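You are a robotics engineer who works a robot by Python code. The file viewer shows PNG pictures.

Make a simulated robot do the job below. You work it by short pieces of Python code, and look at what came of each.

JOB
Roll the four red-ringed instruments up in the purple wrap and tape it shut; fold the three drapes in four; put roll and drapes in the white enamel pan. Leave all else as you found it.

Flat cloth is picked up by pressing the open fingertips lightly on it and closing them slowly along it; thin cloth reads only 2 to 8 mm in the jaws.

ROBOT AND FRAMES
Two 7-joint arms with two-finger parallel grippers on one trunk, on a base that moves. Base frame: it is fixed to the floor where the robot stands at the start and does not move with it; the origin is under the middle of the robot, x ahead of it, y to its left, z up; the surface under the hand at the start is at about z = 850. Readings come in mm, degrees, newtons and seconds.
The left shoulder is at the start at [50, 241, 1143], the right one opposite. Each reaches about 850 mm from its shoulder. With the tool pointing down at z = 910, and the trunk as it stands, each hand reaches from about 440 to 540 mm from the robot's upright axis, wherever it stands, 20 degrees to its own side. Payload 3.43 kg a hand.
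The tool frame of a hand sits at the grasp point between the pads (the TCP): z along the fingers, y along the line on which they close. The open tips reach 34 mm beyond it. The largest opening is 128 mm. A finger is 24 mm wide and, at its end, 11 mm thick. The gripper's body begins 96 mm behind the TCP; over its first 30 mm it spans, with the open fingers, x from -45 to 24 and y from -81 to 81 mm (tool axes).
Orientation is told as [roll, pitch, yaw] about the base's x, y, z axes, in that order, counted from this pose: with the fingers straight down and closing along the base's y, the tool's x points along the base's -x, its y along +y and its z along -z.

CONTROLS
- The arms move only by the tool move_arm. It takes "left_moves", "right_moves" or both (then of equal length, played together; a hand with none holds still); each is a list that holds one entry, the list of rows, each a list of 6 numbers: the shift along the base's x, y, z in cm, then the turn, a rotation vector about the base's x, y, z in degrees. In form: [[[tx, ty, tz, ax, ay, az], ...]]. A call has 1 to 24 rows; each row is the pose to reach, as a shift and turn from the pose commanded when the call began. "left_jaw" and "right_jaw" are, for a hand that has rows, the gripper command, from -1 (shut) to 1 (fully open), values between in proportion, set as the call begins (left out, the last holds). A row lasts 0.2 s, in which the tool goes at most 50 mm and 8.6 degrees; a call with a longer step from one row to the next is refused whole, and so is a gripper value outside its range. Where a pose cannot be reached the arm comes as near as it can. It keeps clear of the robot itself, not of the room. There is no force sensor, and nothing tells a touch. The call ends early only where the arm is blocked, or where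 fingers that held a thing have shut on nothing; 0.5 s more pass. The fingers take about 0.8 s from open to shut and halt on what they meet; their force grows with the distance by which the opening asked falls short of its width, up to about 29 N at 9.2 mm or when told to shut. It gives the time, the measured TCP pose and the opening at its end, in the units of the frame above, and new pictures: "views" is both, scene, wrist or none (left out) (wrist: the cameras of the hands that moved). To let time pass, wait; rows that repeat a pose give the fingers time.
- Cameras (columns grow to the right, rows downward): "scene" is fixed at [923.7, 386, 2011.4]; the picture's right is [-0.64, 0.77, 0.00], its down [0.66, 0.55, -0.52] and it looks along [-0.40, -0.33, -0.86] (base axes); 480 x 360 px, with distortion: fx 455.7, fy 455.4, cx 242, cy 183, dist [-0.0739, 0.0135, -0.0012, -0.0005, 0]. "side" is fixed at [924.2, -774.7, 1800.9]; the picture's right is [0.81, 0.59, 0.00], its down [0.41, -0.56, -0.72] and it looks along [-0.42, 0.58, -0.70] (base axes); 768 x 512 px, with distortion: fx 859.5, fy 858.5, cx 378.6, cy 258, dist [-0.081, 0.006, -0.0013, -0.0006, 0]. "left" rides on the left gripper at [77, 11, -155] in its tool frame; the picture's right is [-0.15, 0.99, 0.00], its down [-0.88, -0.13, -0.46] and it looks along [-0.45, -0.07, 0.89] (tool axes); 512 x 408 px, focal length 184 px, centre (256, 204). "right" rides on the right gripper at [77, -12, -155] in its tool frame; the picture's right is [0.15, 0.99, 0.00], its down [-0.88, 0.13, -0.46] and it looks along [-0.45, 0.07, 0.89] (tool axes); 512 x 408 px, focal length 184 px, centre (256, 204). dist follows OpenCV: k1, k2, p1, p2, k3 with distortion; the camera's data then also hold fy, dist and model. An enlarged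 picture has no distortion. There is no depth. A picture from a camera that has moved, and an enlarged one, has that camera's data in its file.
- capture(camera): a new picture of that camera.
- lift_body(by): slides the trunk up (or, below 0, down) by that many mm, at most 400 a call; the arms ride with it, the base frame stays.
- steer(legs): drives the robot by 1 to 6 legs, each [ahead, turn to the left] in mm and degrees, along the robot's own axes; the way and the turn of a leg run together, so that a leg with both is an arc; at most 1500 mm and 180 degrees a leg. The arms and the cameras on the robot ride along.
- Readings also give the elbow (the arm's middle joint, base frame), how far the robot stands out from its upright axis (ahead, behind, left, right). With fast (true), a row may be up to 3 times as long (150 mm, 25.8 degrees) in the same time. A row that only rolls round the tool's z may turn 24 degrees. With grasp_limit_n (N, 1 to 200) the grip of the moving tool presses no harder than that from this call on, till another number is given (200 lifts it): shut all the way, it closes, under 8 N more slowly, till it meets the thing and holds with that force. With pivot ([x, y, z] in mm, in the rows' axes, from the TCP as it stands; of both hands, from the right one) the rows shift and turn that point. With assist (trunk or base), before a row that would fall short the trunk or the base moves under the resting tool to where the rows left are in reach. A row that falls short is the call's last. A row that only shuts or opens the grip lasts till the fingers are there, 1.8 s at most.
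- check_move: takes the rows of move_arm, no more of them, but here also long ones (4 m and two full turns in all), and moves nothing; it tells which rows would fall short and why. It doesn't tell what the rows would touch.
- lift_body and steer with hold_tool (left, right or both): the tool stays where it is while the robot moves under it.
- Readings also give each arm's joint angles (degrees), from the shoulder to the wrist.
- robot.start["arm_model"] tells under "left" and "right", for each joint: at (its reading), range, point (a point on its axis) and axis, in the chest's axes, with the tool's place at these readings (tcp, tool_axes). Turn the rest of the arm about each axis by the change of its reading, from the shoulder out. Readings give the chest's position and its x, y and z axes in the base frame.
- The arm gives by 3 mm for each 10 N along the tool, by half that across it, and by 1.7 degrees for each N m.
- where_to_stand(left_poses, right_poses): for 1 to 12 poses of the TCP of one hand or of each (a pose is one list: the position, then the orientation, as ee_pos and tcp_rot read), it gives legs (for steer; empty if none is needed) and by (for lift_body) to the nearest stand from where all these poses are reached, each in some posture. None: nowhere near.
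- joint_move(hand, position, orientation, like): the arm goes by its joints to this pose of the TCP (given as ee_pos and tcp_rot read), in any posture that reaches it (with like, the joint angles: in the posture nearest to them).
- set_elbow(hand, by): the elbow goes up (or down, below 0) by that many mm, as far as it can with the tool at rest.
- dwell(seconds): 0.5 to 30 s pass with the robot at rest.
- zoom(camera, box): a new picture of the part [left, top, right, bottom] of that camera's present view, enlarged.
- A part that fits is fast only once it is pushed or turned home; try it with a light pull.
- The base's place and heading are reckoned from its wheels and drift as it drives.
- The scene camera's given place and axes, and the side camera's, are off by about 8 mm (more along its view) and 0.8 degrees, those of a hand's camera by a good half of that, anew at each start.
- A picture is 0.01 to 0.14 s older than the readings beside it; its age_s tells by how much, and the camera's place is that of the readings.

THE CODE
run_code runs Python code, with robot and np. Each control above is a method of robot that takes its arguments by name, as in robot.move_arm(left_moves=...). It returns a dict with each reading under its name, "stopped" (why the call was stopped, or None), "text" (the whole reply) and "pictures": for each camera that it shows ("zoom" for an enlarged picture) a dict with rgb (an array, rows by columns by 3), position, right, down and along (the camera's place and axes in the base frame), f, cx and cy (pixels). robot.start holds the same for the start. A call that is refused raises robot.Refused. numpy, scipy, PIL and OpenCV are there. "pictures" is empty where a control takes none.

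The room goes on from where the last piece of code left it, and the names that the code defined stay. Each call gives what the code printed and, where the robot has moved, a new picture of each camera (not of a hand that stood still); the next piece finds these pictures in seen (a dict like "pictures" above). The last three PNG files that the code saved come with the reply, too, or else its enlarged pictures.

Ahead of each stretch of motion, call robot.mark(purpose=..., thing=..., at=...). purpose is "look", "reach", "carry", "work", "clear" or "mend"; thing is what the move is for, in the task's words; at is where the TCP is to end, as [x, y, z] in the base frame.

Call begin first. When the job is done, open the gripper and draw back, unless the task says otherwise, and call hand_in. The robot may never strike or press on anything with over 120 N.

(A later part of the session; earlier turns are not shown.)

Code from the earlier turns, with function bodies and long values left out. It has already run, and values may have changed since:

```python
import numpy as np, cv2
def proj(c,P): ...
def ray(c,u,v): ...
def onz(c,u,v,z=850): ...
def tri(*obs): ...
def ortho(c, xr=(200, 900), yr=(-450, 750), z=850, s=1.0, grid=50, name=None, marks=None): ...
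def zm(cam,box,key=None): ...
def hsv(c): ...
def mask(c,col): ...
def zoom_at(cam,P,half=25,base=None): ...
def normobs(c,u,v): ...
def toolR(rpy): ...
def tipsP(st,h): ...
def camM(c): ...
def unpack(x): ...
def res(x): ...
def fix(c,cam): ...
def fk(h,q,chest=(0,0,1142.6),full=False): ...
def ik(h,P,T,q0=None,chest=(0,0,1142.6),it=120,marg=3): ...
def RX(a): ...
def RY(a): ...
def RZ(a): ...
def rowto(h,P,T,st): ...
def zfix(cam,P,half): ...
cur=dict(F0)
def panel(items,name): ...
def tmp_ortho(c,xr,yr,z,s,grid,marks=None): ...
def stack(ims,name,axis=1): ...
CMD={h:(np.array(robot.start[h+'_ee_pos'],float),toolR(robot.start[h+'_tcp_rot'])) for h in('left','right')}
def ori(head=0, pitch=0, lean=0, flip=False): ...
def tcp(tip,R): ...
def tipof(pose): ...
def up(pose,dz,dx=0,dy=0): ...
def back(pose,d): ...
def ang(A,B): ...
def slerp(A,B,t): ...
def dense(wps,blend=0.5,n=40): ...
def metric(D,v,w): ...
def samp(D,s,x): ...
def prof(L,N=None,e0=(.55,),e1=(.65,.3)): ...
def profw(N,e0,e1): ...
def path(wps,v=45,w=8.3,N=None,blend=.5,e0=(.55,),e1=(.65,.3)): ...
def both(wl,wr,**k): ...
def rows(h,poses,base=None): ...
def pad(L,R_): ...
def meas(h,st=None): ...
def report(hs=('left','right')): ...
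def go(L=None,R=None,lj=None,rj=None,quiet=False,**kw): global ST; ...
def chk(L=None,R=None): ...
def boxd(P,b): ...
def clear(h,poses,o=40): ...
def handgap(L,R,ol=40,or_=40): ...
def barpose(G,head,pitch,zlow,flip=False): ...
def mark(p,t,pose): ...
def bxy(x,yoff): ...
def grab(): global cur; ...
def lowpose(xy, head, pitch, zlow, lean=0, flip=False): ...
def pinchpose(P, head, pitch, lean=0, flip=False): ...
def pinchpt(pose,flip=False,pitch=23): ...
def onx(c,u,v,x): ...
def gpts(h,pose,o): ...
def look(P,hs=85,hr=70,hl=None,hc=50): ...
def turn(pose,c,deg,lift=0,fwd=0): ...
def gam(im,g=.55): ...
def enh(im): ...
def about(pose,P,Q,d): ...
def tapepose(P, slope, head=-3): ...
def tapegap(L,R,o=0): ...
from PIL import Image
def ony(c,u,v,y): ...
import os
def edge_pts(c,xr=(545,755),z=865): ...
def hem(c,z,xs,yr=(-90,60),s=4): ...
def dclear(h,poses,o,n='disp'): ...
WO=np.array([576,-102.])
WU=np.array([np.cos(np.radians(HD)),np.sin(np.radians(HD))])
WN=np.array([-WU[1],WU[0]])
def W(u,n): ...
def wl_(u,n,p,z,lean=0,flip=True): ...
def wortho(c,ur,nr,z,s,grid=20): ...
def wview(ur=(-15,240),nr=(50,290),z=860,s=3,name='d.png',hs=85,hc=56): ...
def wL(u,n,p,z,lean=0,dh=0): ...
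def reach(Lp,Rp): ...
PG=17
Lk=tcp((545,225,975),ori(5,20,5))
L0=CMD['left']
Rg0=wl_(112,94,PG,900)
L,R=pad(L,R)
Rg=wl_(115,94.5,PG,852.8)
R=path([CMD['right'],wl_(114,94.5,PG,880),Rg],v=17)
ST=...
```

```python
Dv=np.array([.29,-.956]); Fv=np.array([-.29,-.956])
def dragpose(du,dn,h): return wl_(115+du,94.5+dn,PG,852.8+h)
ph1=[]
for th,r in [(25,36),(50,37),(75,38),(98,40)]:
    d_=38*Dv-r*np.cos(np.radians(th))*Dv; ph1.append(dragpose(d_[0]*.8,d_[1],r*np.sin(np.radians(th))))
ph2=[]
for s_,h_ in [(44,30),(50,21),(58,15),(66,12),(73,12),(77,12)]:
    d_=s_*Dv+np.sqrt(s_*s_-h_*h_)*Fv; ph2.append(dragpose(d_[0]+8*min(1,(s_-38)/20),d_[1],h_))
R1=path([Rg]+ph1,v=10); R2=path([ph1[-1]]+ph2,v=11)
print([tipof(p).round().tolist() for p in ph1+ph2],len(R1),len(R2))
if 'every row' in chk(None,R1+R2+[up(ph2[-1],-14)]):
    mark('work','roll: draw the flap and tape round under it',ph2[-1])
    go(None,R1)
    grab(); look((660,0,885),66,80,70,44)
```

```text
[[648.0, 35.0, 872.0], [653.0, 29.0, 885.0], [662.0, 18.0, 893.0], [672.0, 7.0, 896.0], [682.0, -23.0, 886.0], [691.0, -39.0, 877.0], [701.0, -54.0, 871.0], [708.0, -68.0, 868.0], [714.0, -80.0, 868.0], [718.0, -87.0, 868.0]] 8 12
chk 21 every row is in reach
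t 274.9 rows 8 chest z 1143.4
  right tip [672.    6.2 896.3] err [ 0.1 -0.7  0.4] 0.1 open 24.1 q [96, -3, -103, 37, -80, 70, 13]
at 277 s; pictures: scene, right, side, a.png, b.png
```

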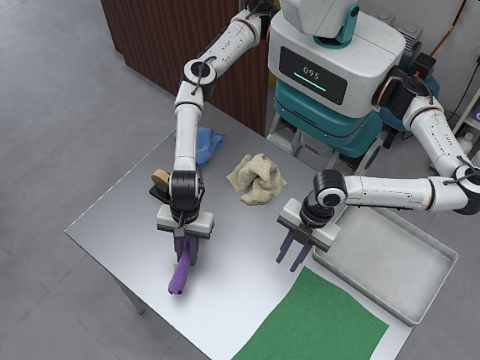

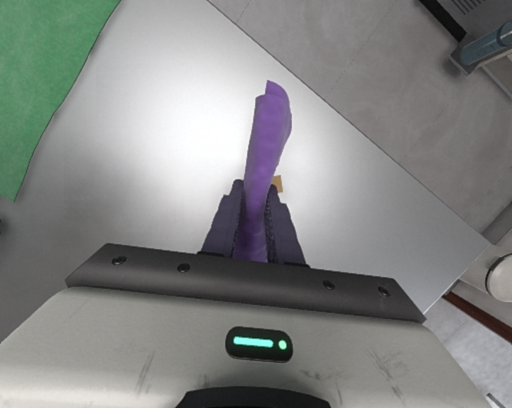

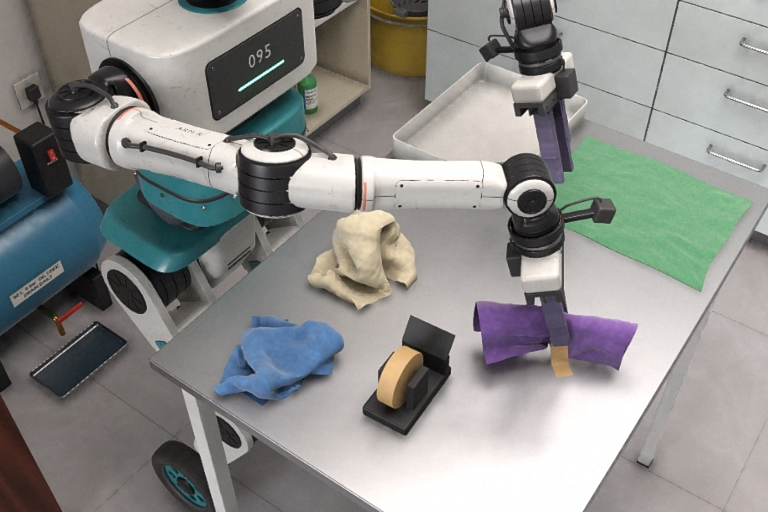

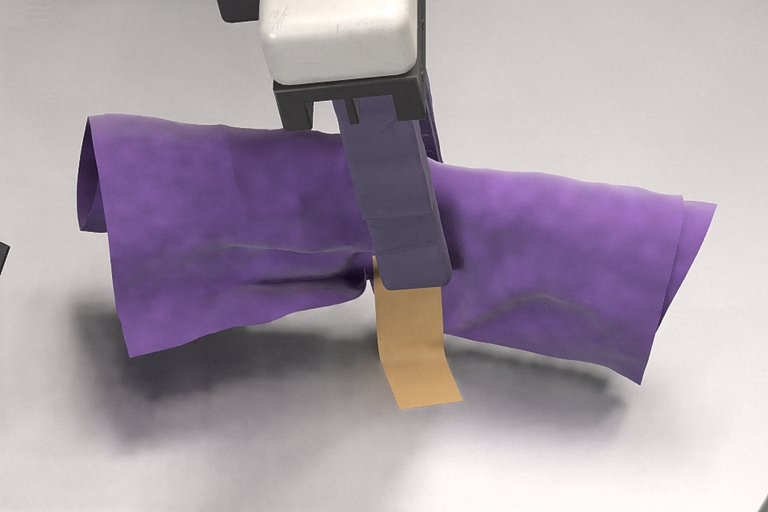

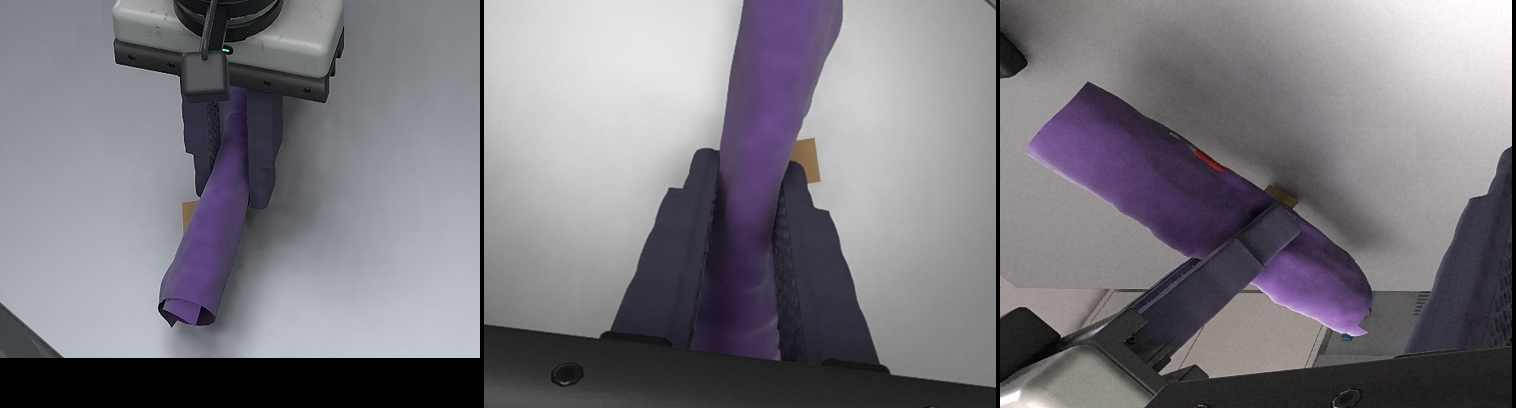

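```python
cl=zfix('left',(615,-10,897),26); Image.fromarray(gam(cl['rgb'],.65)).resize((1024,816),Image.LANCZOS).save('a.png')
cc=zfix('scene',(745,45,910),20); Image.fromarray(gam(cc['rgb'],.6)).resize((960,720),Image.LANCZOS).save('b.png')
```

```text
at 277 s; pictures: a.png, b.png
```

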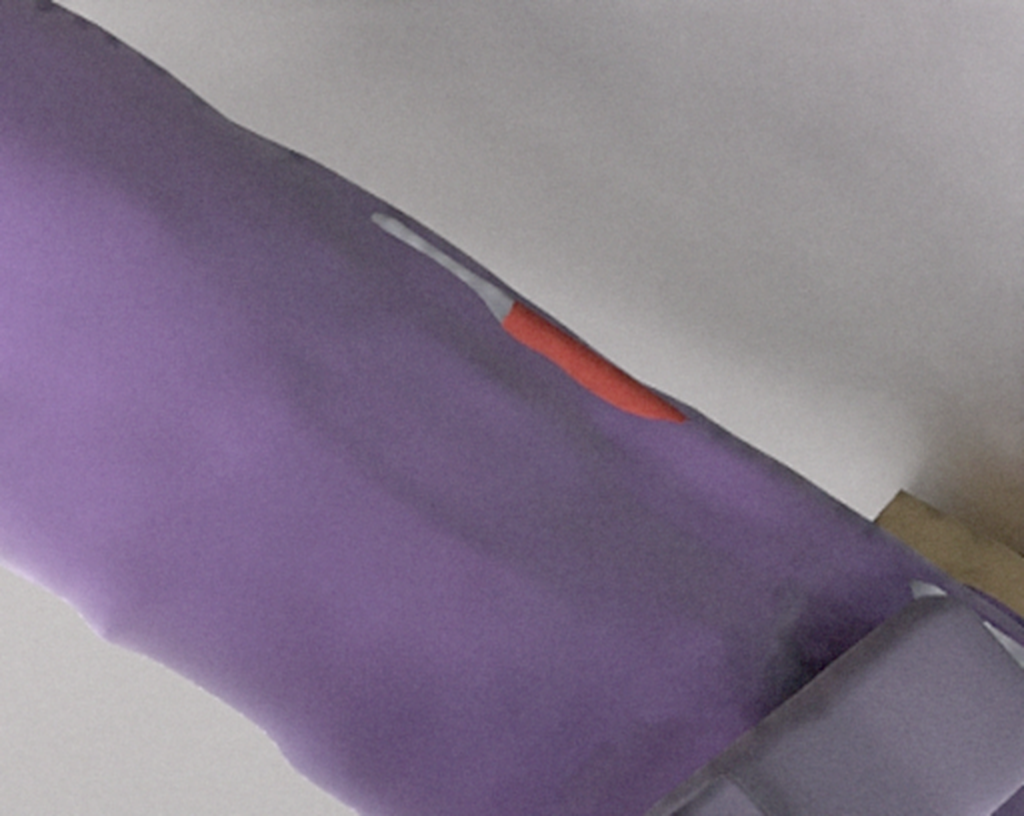

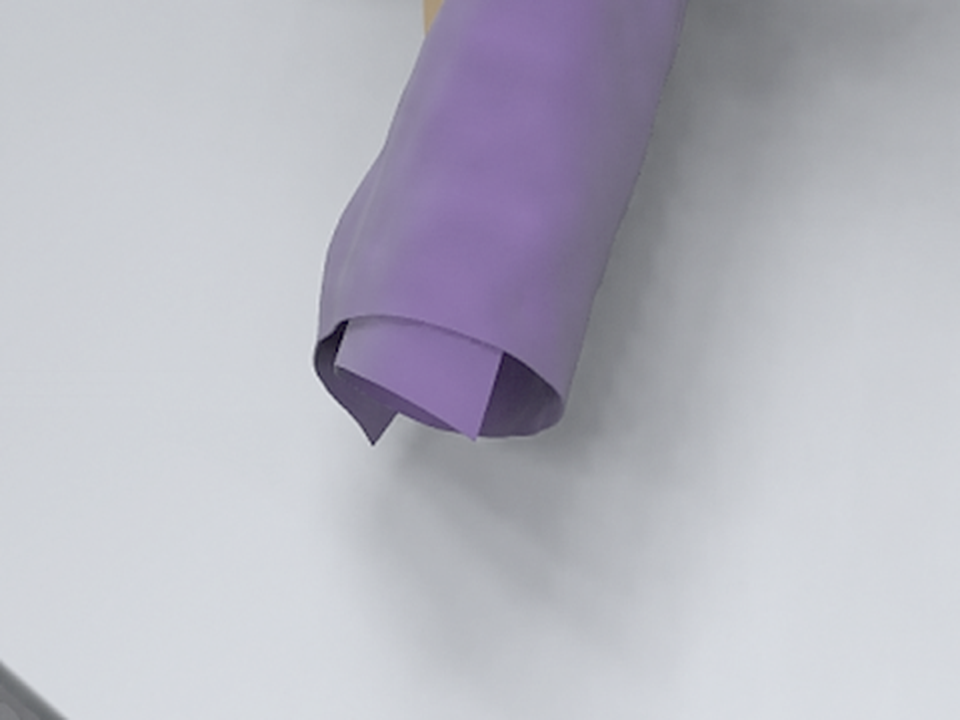

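```python
go(None,R2,grasp_limit_n=19)
grab(); look((700,-75,870),66,80,50,44); wview(ur=(-10,250),nr=(-110,70),z=852,name='d.png')
```

```text
t 280.2 rows 12 chest z 1143.4
  right tip [717.9 -88.  868.9] err [ 0.1 -0.8  0.6] 0.1 open 24.1 q [90, -3, -100, 16, -78, 70, -8]
at 281 s; pictures: scene, right, side, a.png, b.png, d.png
```

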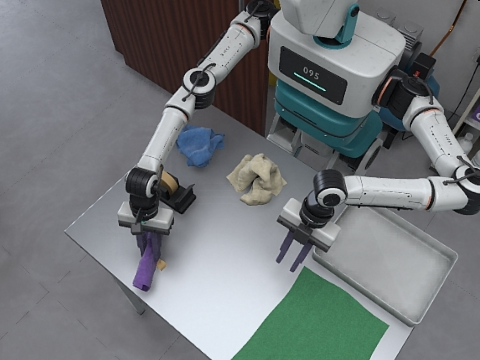

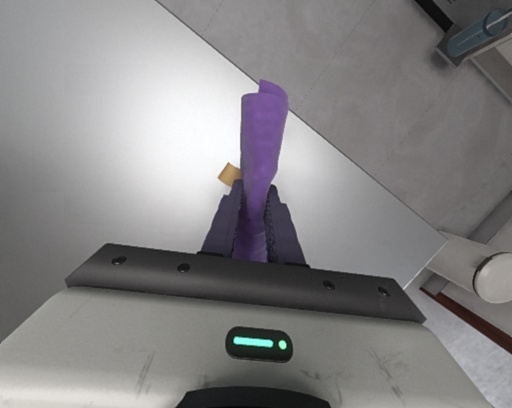

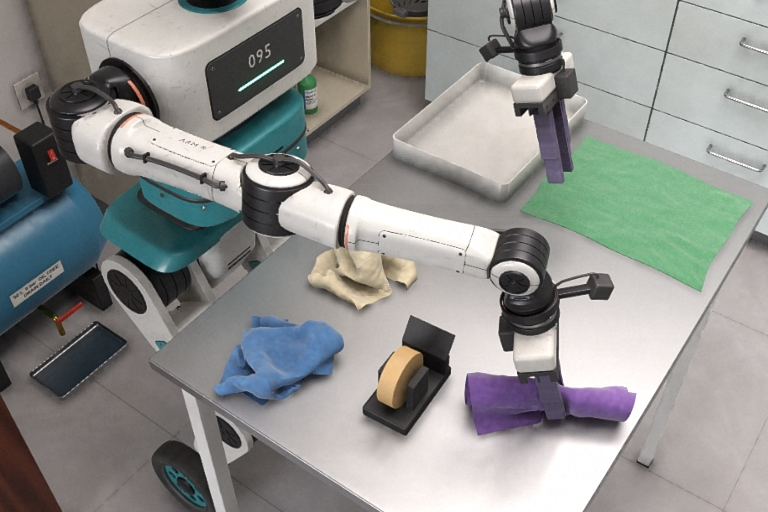

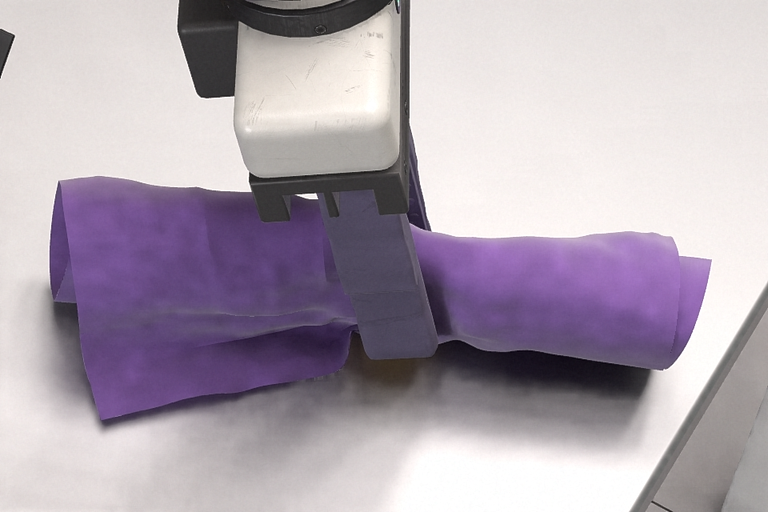

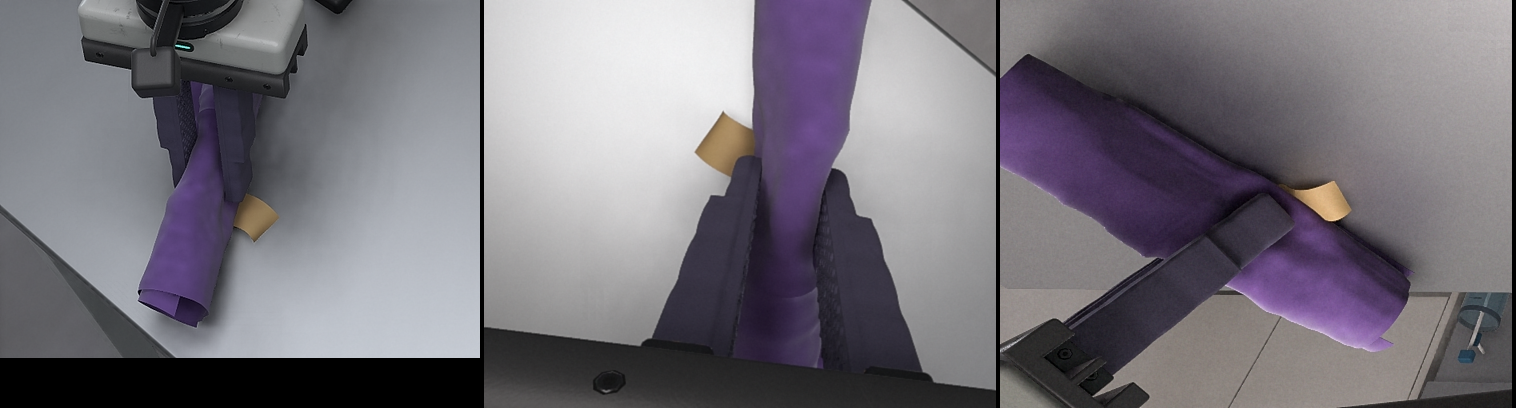

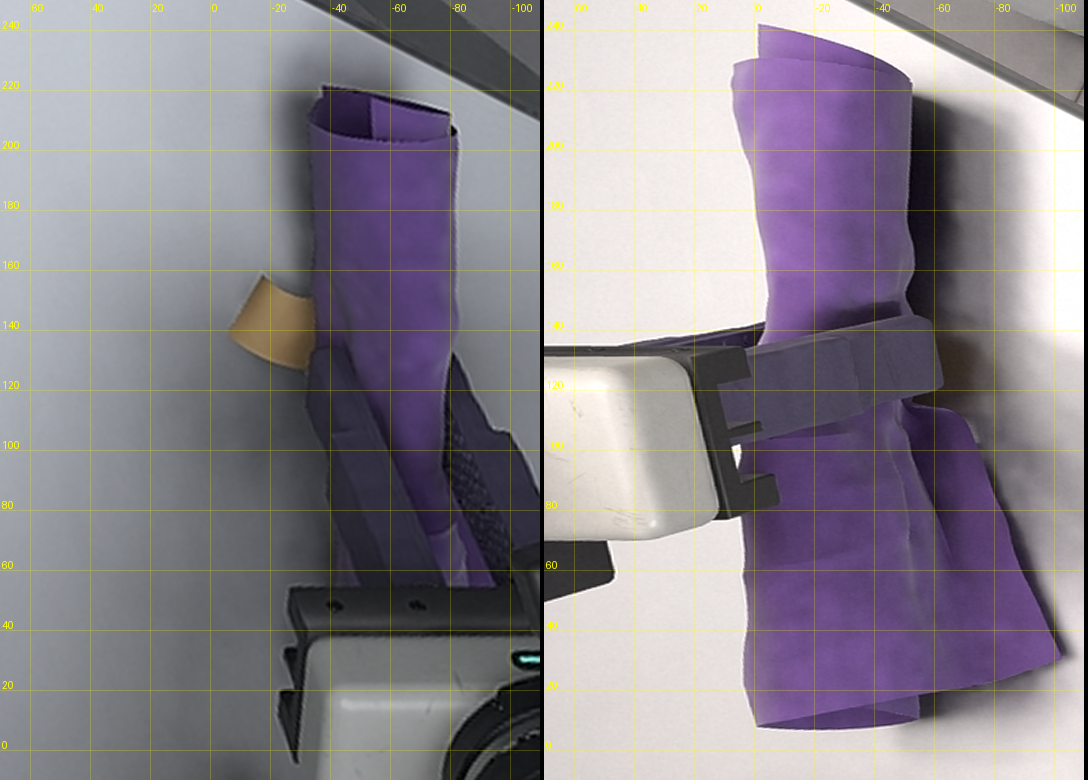

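```python
P=(708,-48,858)
cc=zfix('scene',P,16); cl=zfix('left',P,18); cr=zfix('right',P,28)
stack([cv2.resize(cc['rgb'],None,fx=1.3,fy=1.3),cv2.resize(gam(cl['rgb'],.8),None,fx=1.15,fy=1.15),cv2.resize(cr['rgb'],None,fx=1.15,fy=1.15)],'a.png')
Image.fromarray(cc['rgb']).save('b.png'); print(cc['rgb'].shape,cl['rgb'].shape,cr['rgb'].shape)
for nm,c_ in (('scene',cc),('left',cl),('right',cr)):
    m=mask(c_,'tape').astype(np.uint8); cn,_=cv2.findContours(m,cv2.RETR_EXTERNAL,cv2.CHAIN_APPROX_NONE); cn=max(cn,key=len)
    print(nm,cv2.approxPolyDP(cn,4,True)[:,0].tolist())
```

```text
(358, 480, 3) (408, 512, 3) (408, 512, 3)
scene [[197, 128], [183, 152], [163, 167], [153, 212], [183, 224], [208, 256], [275, 187], [241, 153]]
left [[345, 244], [297, 162], [224, 187], [179, 185], [202, 214], [278, 272], [316, 267]]
right [[317, 94], [236, 209], [278, 246], [338, 278], [355, 229], [392, 208], [399, 145], [350, 120]]
at 281 s; pictures: a.png, b.png
```

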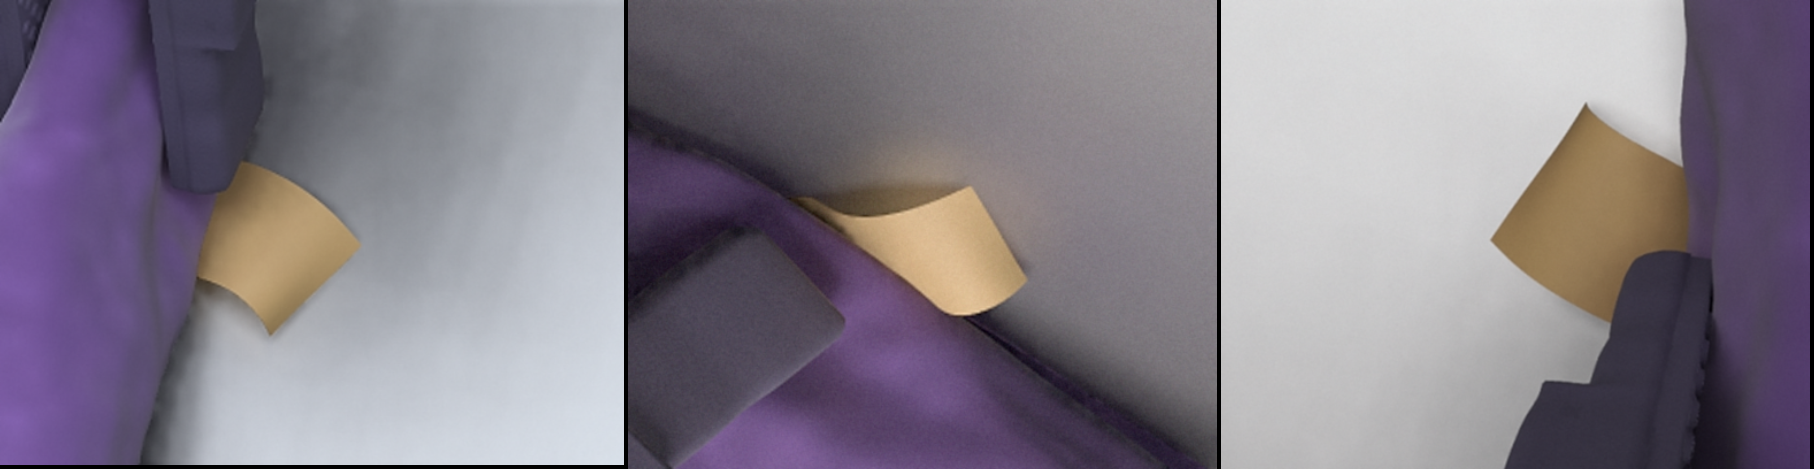

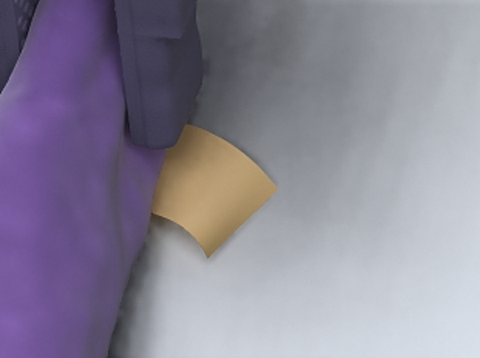

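```python
def toW(P): d=np.array(P[:2])-WO; return np.round([d@WU,d@WN,P[2]],1)
for o in [((cc,276,187),(cl,298,162),(cr,235,209)),((cc,208,257),(cl,346,244),(cr,317,90))]:
    P_,r_=tri(*o); print(toW(P_),r_)
near_s=np.vstack([np.linspace(a_,b_,15) for a_,b_ in [((276,187),(241,153)),((241,153),(215,136)),((215,136),(187,124))]])
for p_ in [(270,173),(245,183),(222,188),(200,186),(180,183)]:
    best=min((tri((cl,*p_),(cc,*s_)) for s_ in near_s),key=lambda r:r[1].sum()); print(p_,toW(best[0]),best[1])
print(toW(tipof(CMD['right'])))
```

```text
[139.6  -6.2 848.7] [2.4 1.3 1.5]
[160.5 -17.  850.7] [2.1 1.1 1.6]
(270, 173) [137.6  -7.4 852.6] [0.1 0.1]
(245, 183) [135.9 -10.6 855.3] [0.2 0.2]
(222, 188) [134.  -14.2 856.7] [0.2 0.2]
(200, 186) [131.7 -19.  856. ] [0. 0.]
(180, 183) [129.7 -23.5 854.9] [0. 0.]
[133.2 -51.2 868.3]
at 281 s; pictures: none, as the robot has not moved
```

```python
Rd=CMD['right']; N3=np.array([*WN,0]); U3=np.array([*WU,0])
def wmove(p,du=0,dn=0,dz=0): return (p[0]+du*U3+dn*N3+np.array([0,0,dz]),p[1])
mark('work','roll: set it down on the tape',wmove(Rd,0,0,-6.5))
go(None,[wmove(Rd,0,0,-4),wmove(Rd,0,0,-6.5)],quiet=True)
go(None,[wmove(Rd,0,7,-6),wmove(Rd,0,15,-4),wmove(Rd,0,20,-1)],rj=62)
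grab(); look((700,-70,865),66,80,50,44); wview(ur=(-10,250),nr=(-110,70),z=856,name='d.png')
```

```text
t 282.7 rows 3 chest z 1143.4
  right tip [708.9 -70.4 867.6] err [ 0.1 -1.   0.3] 0.1 open 62.2 q [91, -1, -102, 25, -79, 69, -2]
at 283 s; pictures: scene, right, side, a.png, b.png, d.png
```

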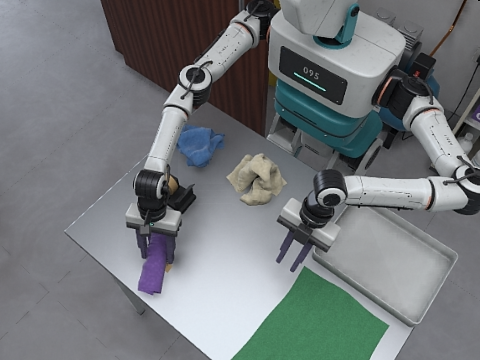

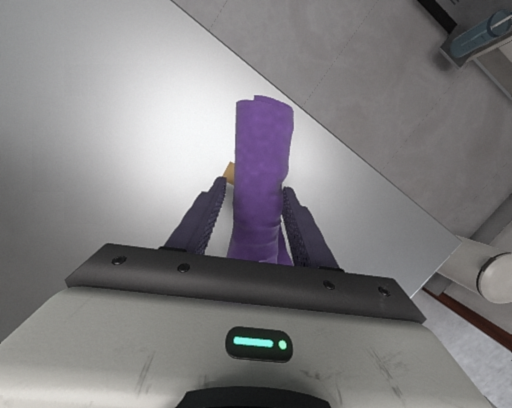

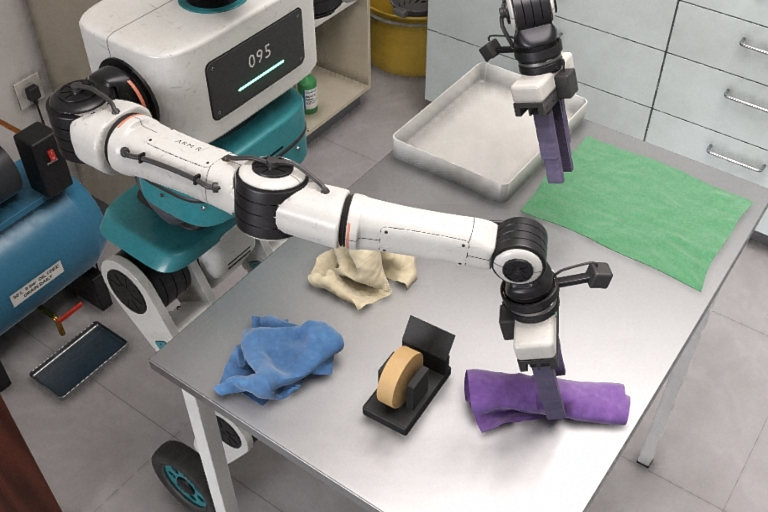

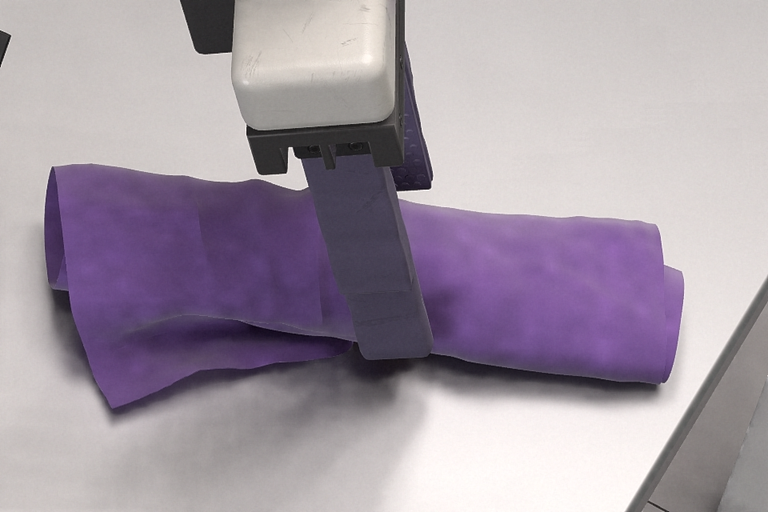

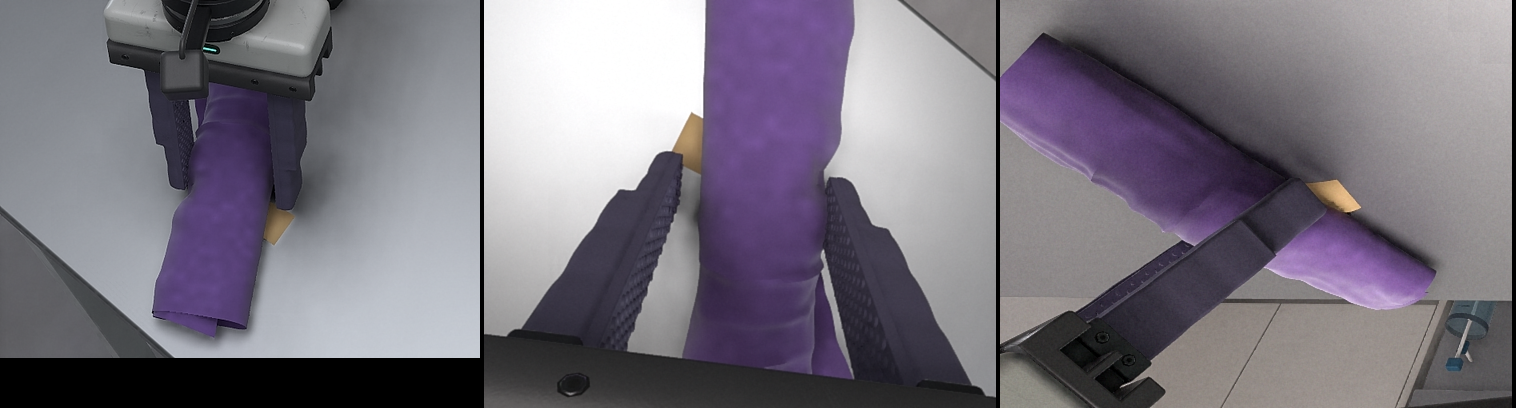

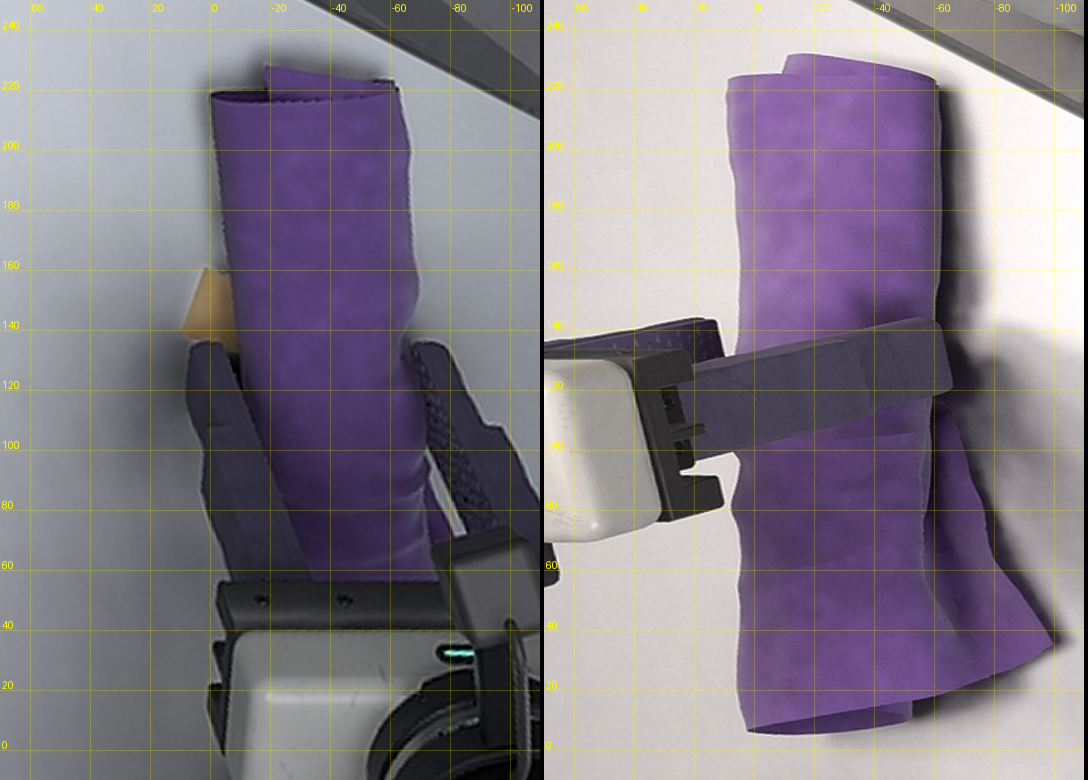

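```python
R0_=CMD['right']; Rp=wl_(141,-22,18,884)
R=path([R0_,wmove(R0_,0,-1,16),wmove(R0_,6,2,30)],v=18,e1=())
if 'every row' in chk(None,R+[wmove(Rp,0,0,8),wmove(Rp,0,0,-20)]):
    mark('work','tape: press the roll down on it',wmove(Rp,0,0,-18))
    go(None,R,quiet=True)
    go(None,[wl_(137,-25,18,896),wl_(140,-22,18,893),wl_(141,-22,18,888)],rj=0)
    go(None,[wl_(141,-22,18,z) for z in (881,876)])
    grab(); look((708,-55,865),55,70,50,38)
```

```text
chk 5 right hand would fall short: row 4, 5 (row 4: the arm is stretched; short by 6.0 mm and 0.0 degrees; no clear posture reaches the last pose from here; it does with the base 100.0 mm ahead and 0.0 to the left; it does with the tool turned by [7.0, -13.0, 0.0] degrees about the base axes; with assist the robot looks for a place from which the rows are in reach)
at 283 s; pictures: scene, side
```

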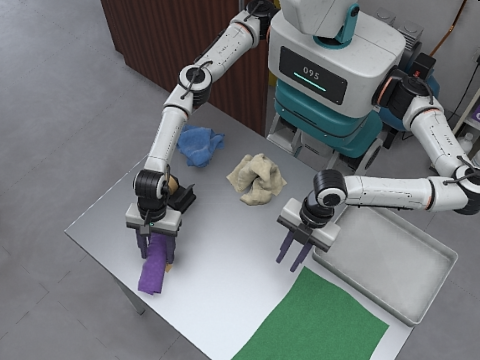

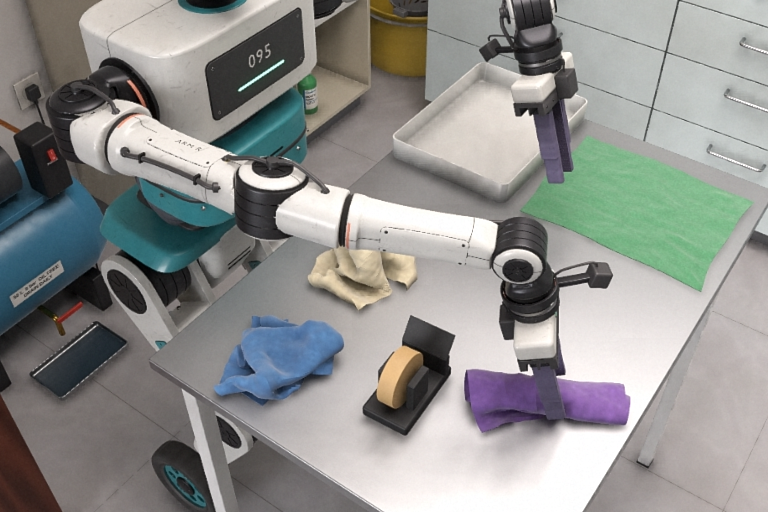

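```python
PR=23
Ra=[wmove(R0_,0,-1,9),wmove(R0_,1,0,22)]
Rb=[wl_(130,-27,20,895),wl_(137,-23,22,895),wl_(141,-21,PR,891),wl_(141,-21,PR,883),wl_(141,-21,PR,876)]
if 'every row' in chk(None,Ra+Rb+[wl_(141,-21,PR,856)]):
    mark('work','tape: press the roll down on it',wl_(141,-21,PR,863))
    go(None,Ra,quiet=True); go(None,Rb,rj=0)
    for z in (869,864,859):
        if ST['right_ee_pos'][2]-CMD['right'][0][2]>1.6: break
        go(None,[wl_(141,-21,PR,z)])
    grab(); look((708,-55,865),55,70,50,38)
```

```text
chk 8 every row is in reach
t 285.3 rows 5 chest z 1143.4
  right tip [719.6 -52.5 880.8] err [ 0.3 -0.6  0.1] 0.0 open 25.9 q [92, 4, -102, 36, -81, 62, 5]
t 286.3 rows 1 chest z 1143.5
  right tip [720.2 -51.6 881.2] err [0.5 0.3 7.4] 0.7 open 1.9 q [92, 4, -102, 37, -82, 61, 6]
at 286 s; pictures: scene, right, side, a.png, b.png
```

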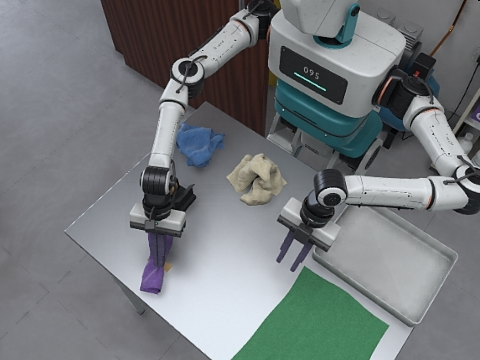

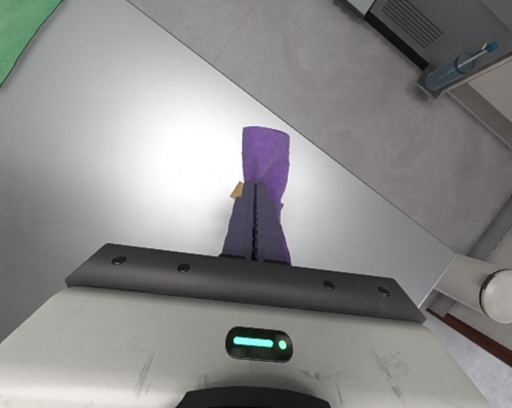

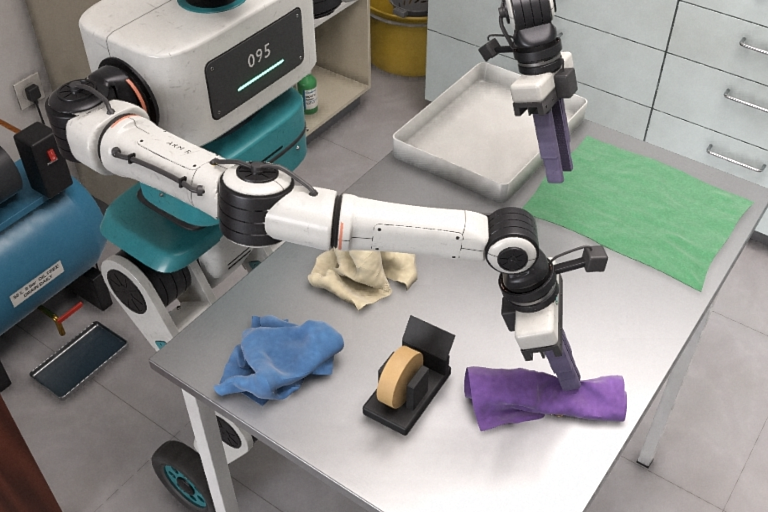

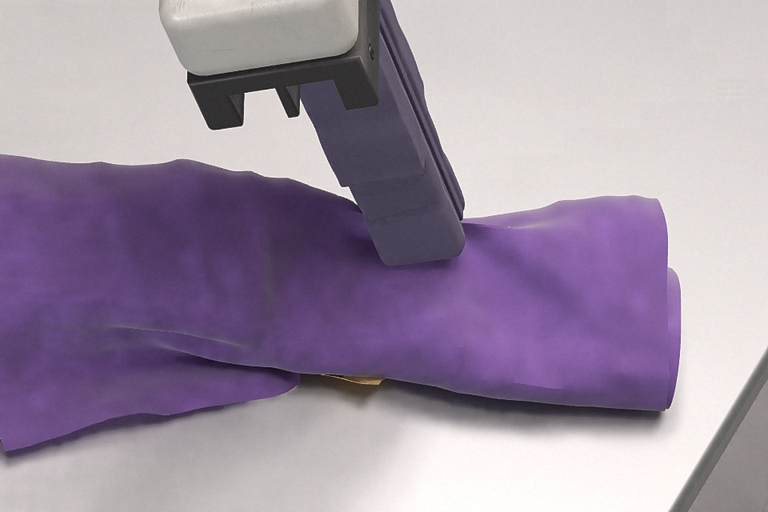

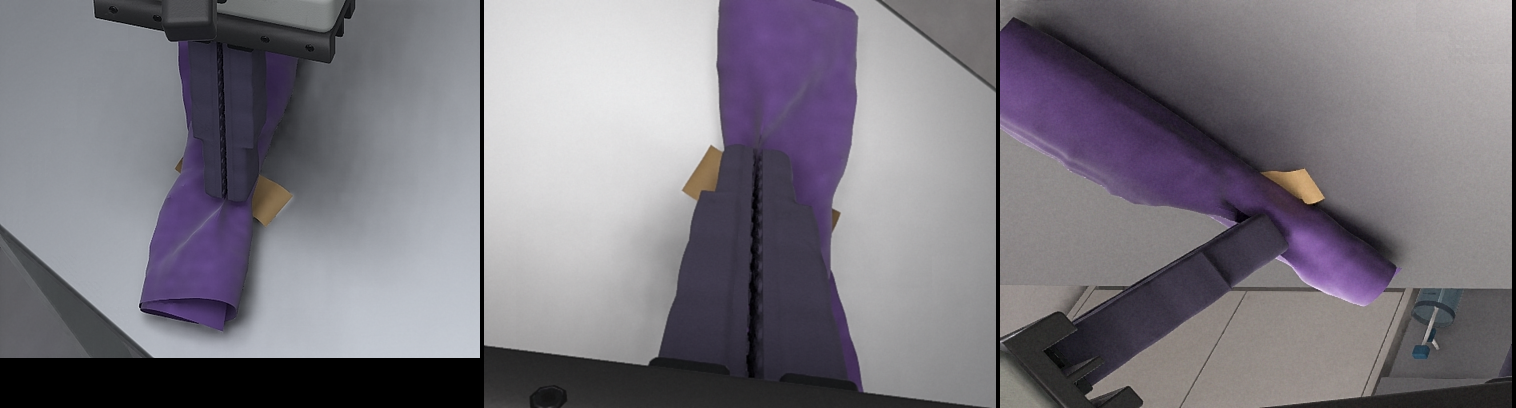

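```python
mark('clear','roll: let go and draw back',wl_(120,-30,PR,940))
go(None,[wl_(141,-21,PR,878.5)],rj=20)
Rk=tcp((600,-120,1010),ori(0,15,0,True))
R=path([CMD['right'],wl_(138,-21,PR,915),tcp((650,-90,985),ori(12,19,0,True)),Rk],v=36)
clear('right',R,20)
if 'every row' in chk(None,R):
    go(None,R[:3])
    grab(); look((705,-60,865),62,70,50,40); wview(ur=(-10,250),nr=(-110,70),z=856,name='d.png')
```

```text
t 287.2 rows 1 chest z 1143.3
  right tip [719.5 -52.1 883.5] err [ 0.2 -0.3  0.3] 0.1 open 20.0 q [92, 4, -102, 36, -81, 62, 5]
right clear {}
chk 7 every row is in reach
t 288.4 rows 3 chest z 1143.4
  right tip [679.5 -74.3 956.6] err [-0.2 -0.6  0.4] 0.2 open 20.0 q [103, 13, -103, 55, -82, 70, 24]
at 288 s; pictures: scene, right, side, a.png, b.png, d.png
```

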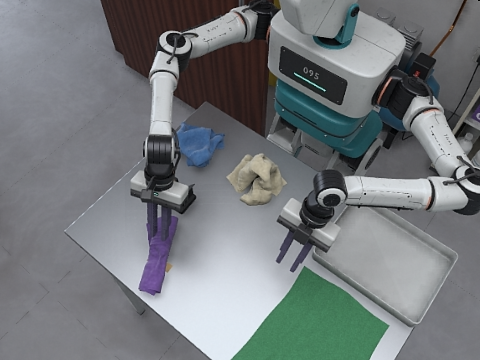

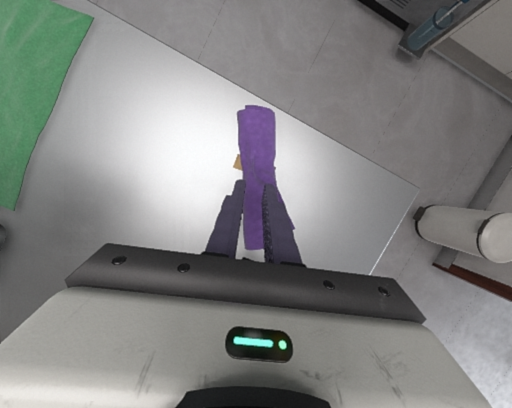

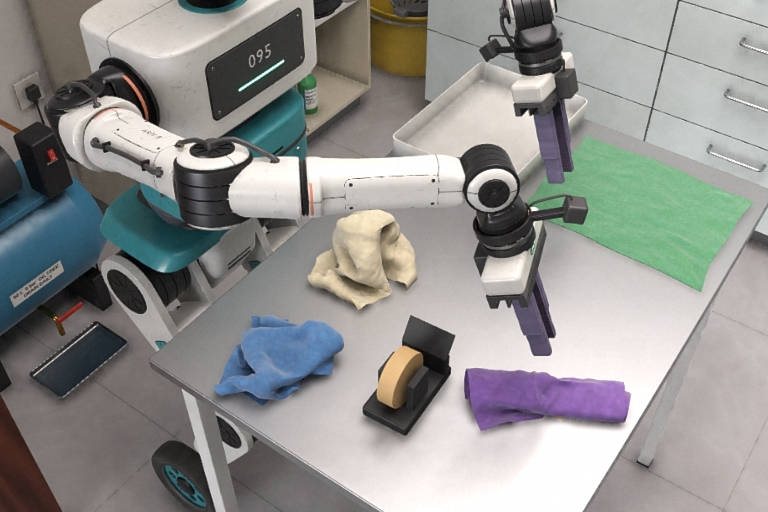

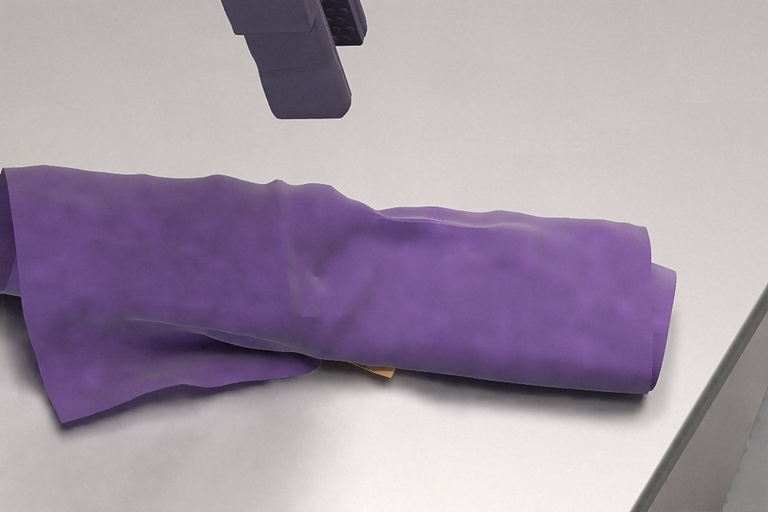

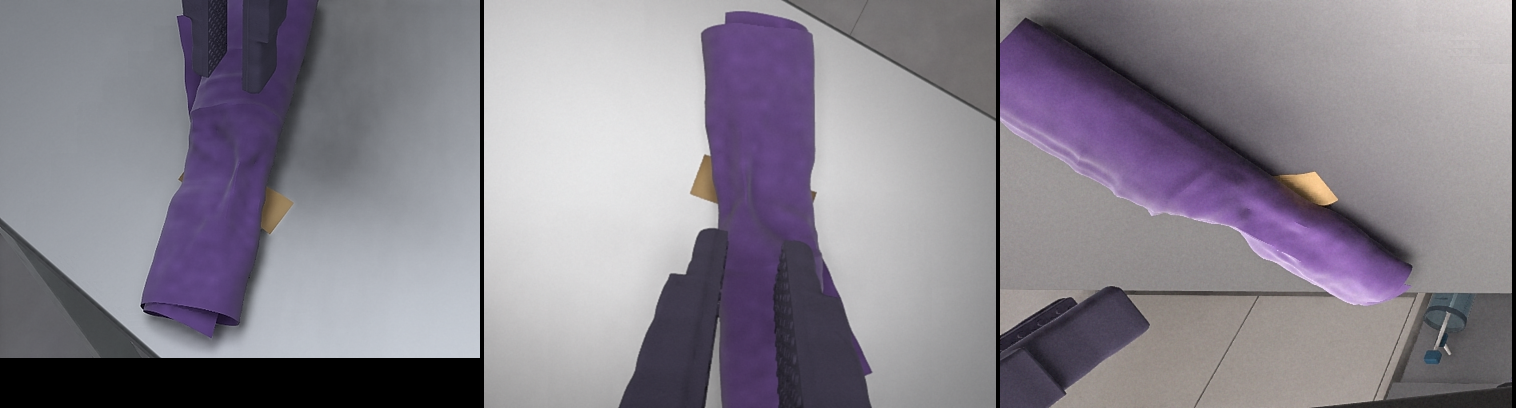

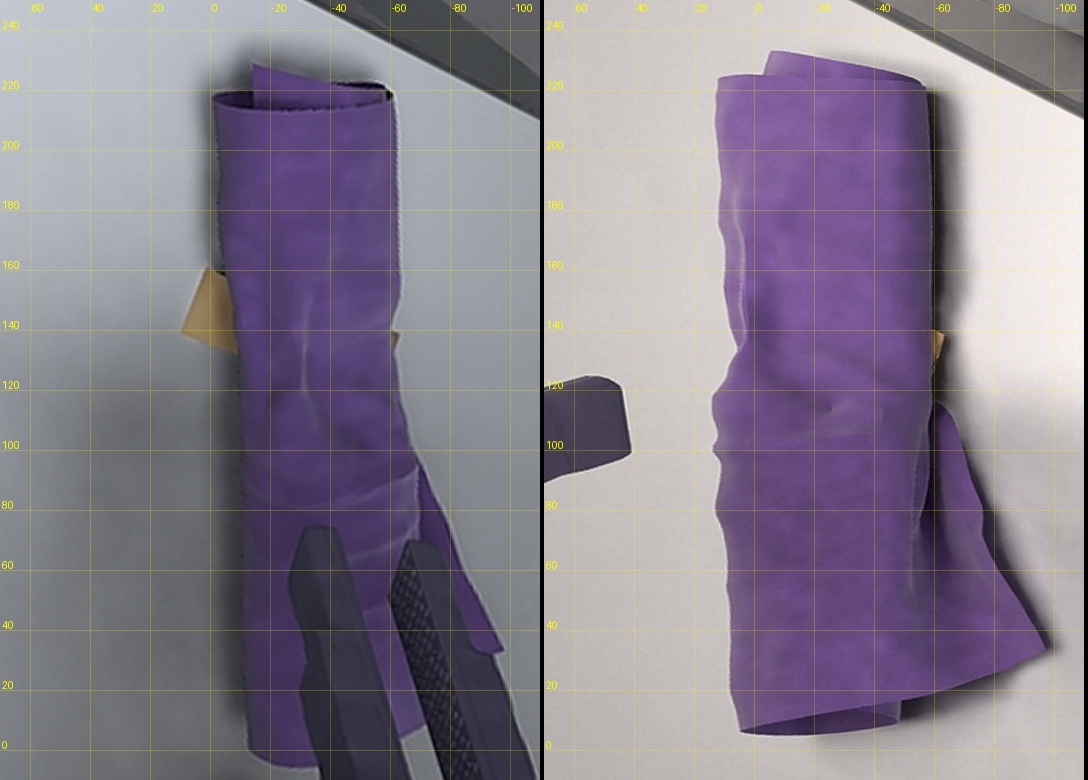

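```python
cs=zfix('side',(345,-20,880),62); cc=zfix('scene',(345,-20,880),40)
stack([cs['rgb'],cv2.resize(cc['rgb'],None,fx=1.43,fy=1.43,interpolation=cv2.INTER_CUBIC)],'a.png')
cs=zfix('side',(350,-245,870),62); cc=zfix('scene',(350,-245,870),38)
stack([cs['rgb'],cv2.resize(cc['rgb'],None,fx=1.43,fy=1.43,interpolation=cv2.INTER_CUBIC)],'b.png')
A=tmp_ortho(cur['scene'],(180,840),(-370,590),851,0.8,50); B=tmp_ortho(cur['side'],(180,840),(-370,590),851,0.8,50)
stack([A,B],'c.png'); os.remove('/tmp/_t.png')
print(robot.start['arm_model']['left'])
```

```text
{'at': [119.34, 22.11, -93.41, 89.03, -62.84, 98.08, -111.98], 'range': [[-66.0, 170.0], [-23.0, 147.0], [-147.0, 147.0], [2.0, 144.0], [-164.0, 164.0], [-115.0, 115.0], [-172.0, 172.0]], 'point': [[50.0, 176.8, 0.0], [50.0, 241.2, 0.0], [125.1, 276.1, 42.2], [307.5, 339.3, 143.4], [359.1, 259.0, 165.9], [434.6, 71.6, 194.4], [434.6, 71.7, 139.4]], 'axis': [[0.0, -1.0, 0.0], [-0.49, 0.0, 0.8717], [-0.8076, -0.3763, -0.454], [0.4697, 0.0551, -0.8811], [-0.3702, 0.9183, -0.14], [0.9275, 0.3739, -0.0003], [0.0005, -0.0005, 1.0]], 'slides': [False, False, False, False, False, False, False], 'tcp': [434.5, 71.8, -41.6], 'tool_axes': [[-1.0, 0.0005, 0.0005], [0.0005, 1.0, 0.0005], [-0.0005, 0.0005, -1.0]]}
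at 288 s; pictures: a.png, b.png, c.png
```

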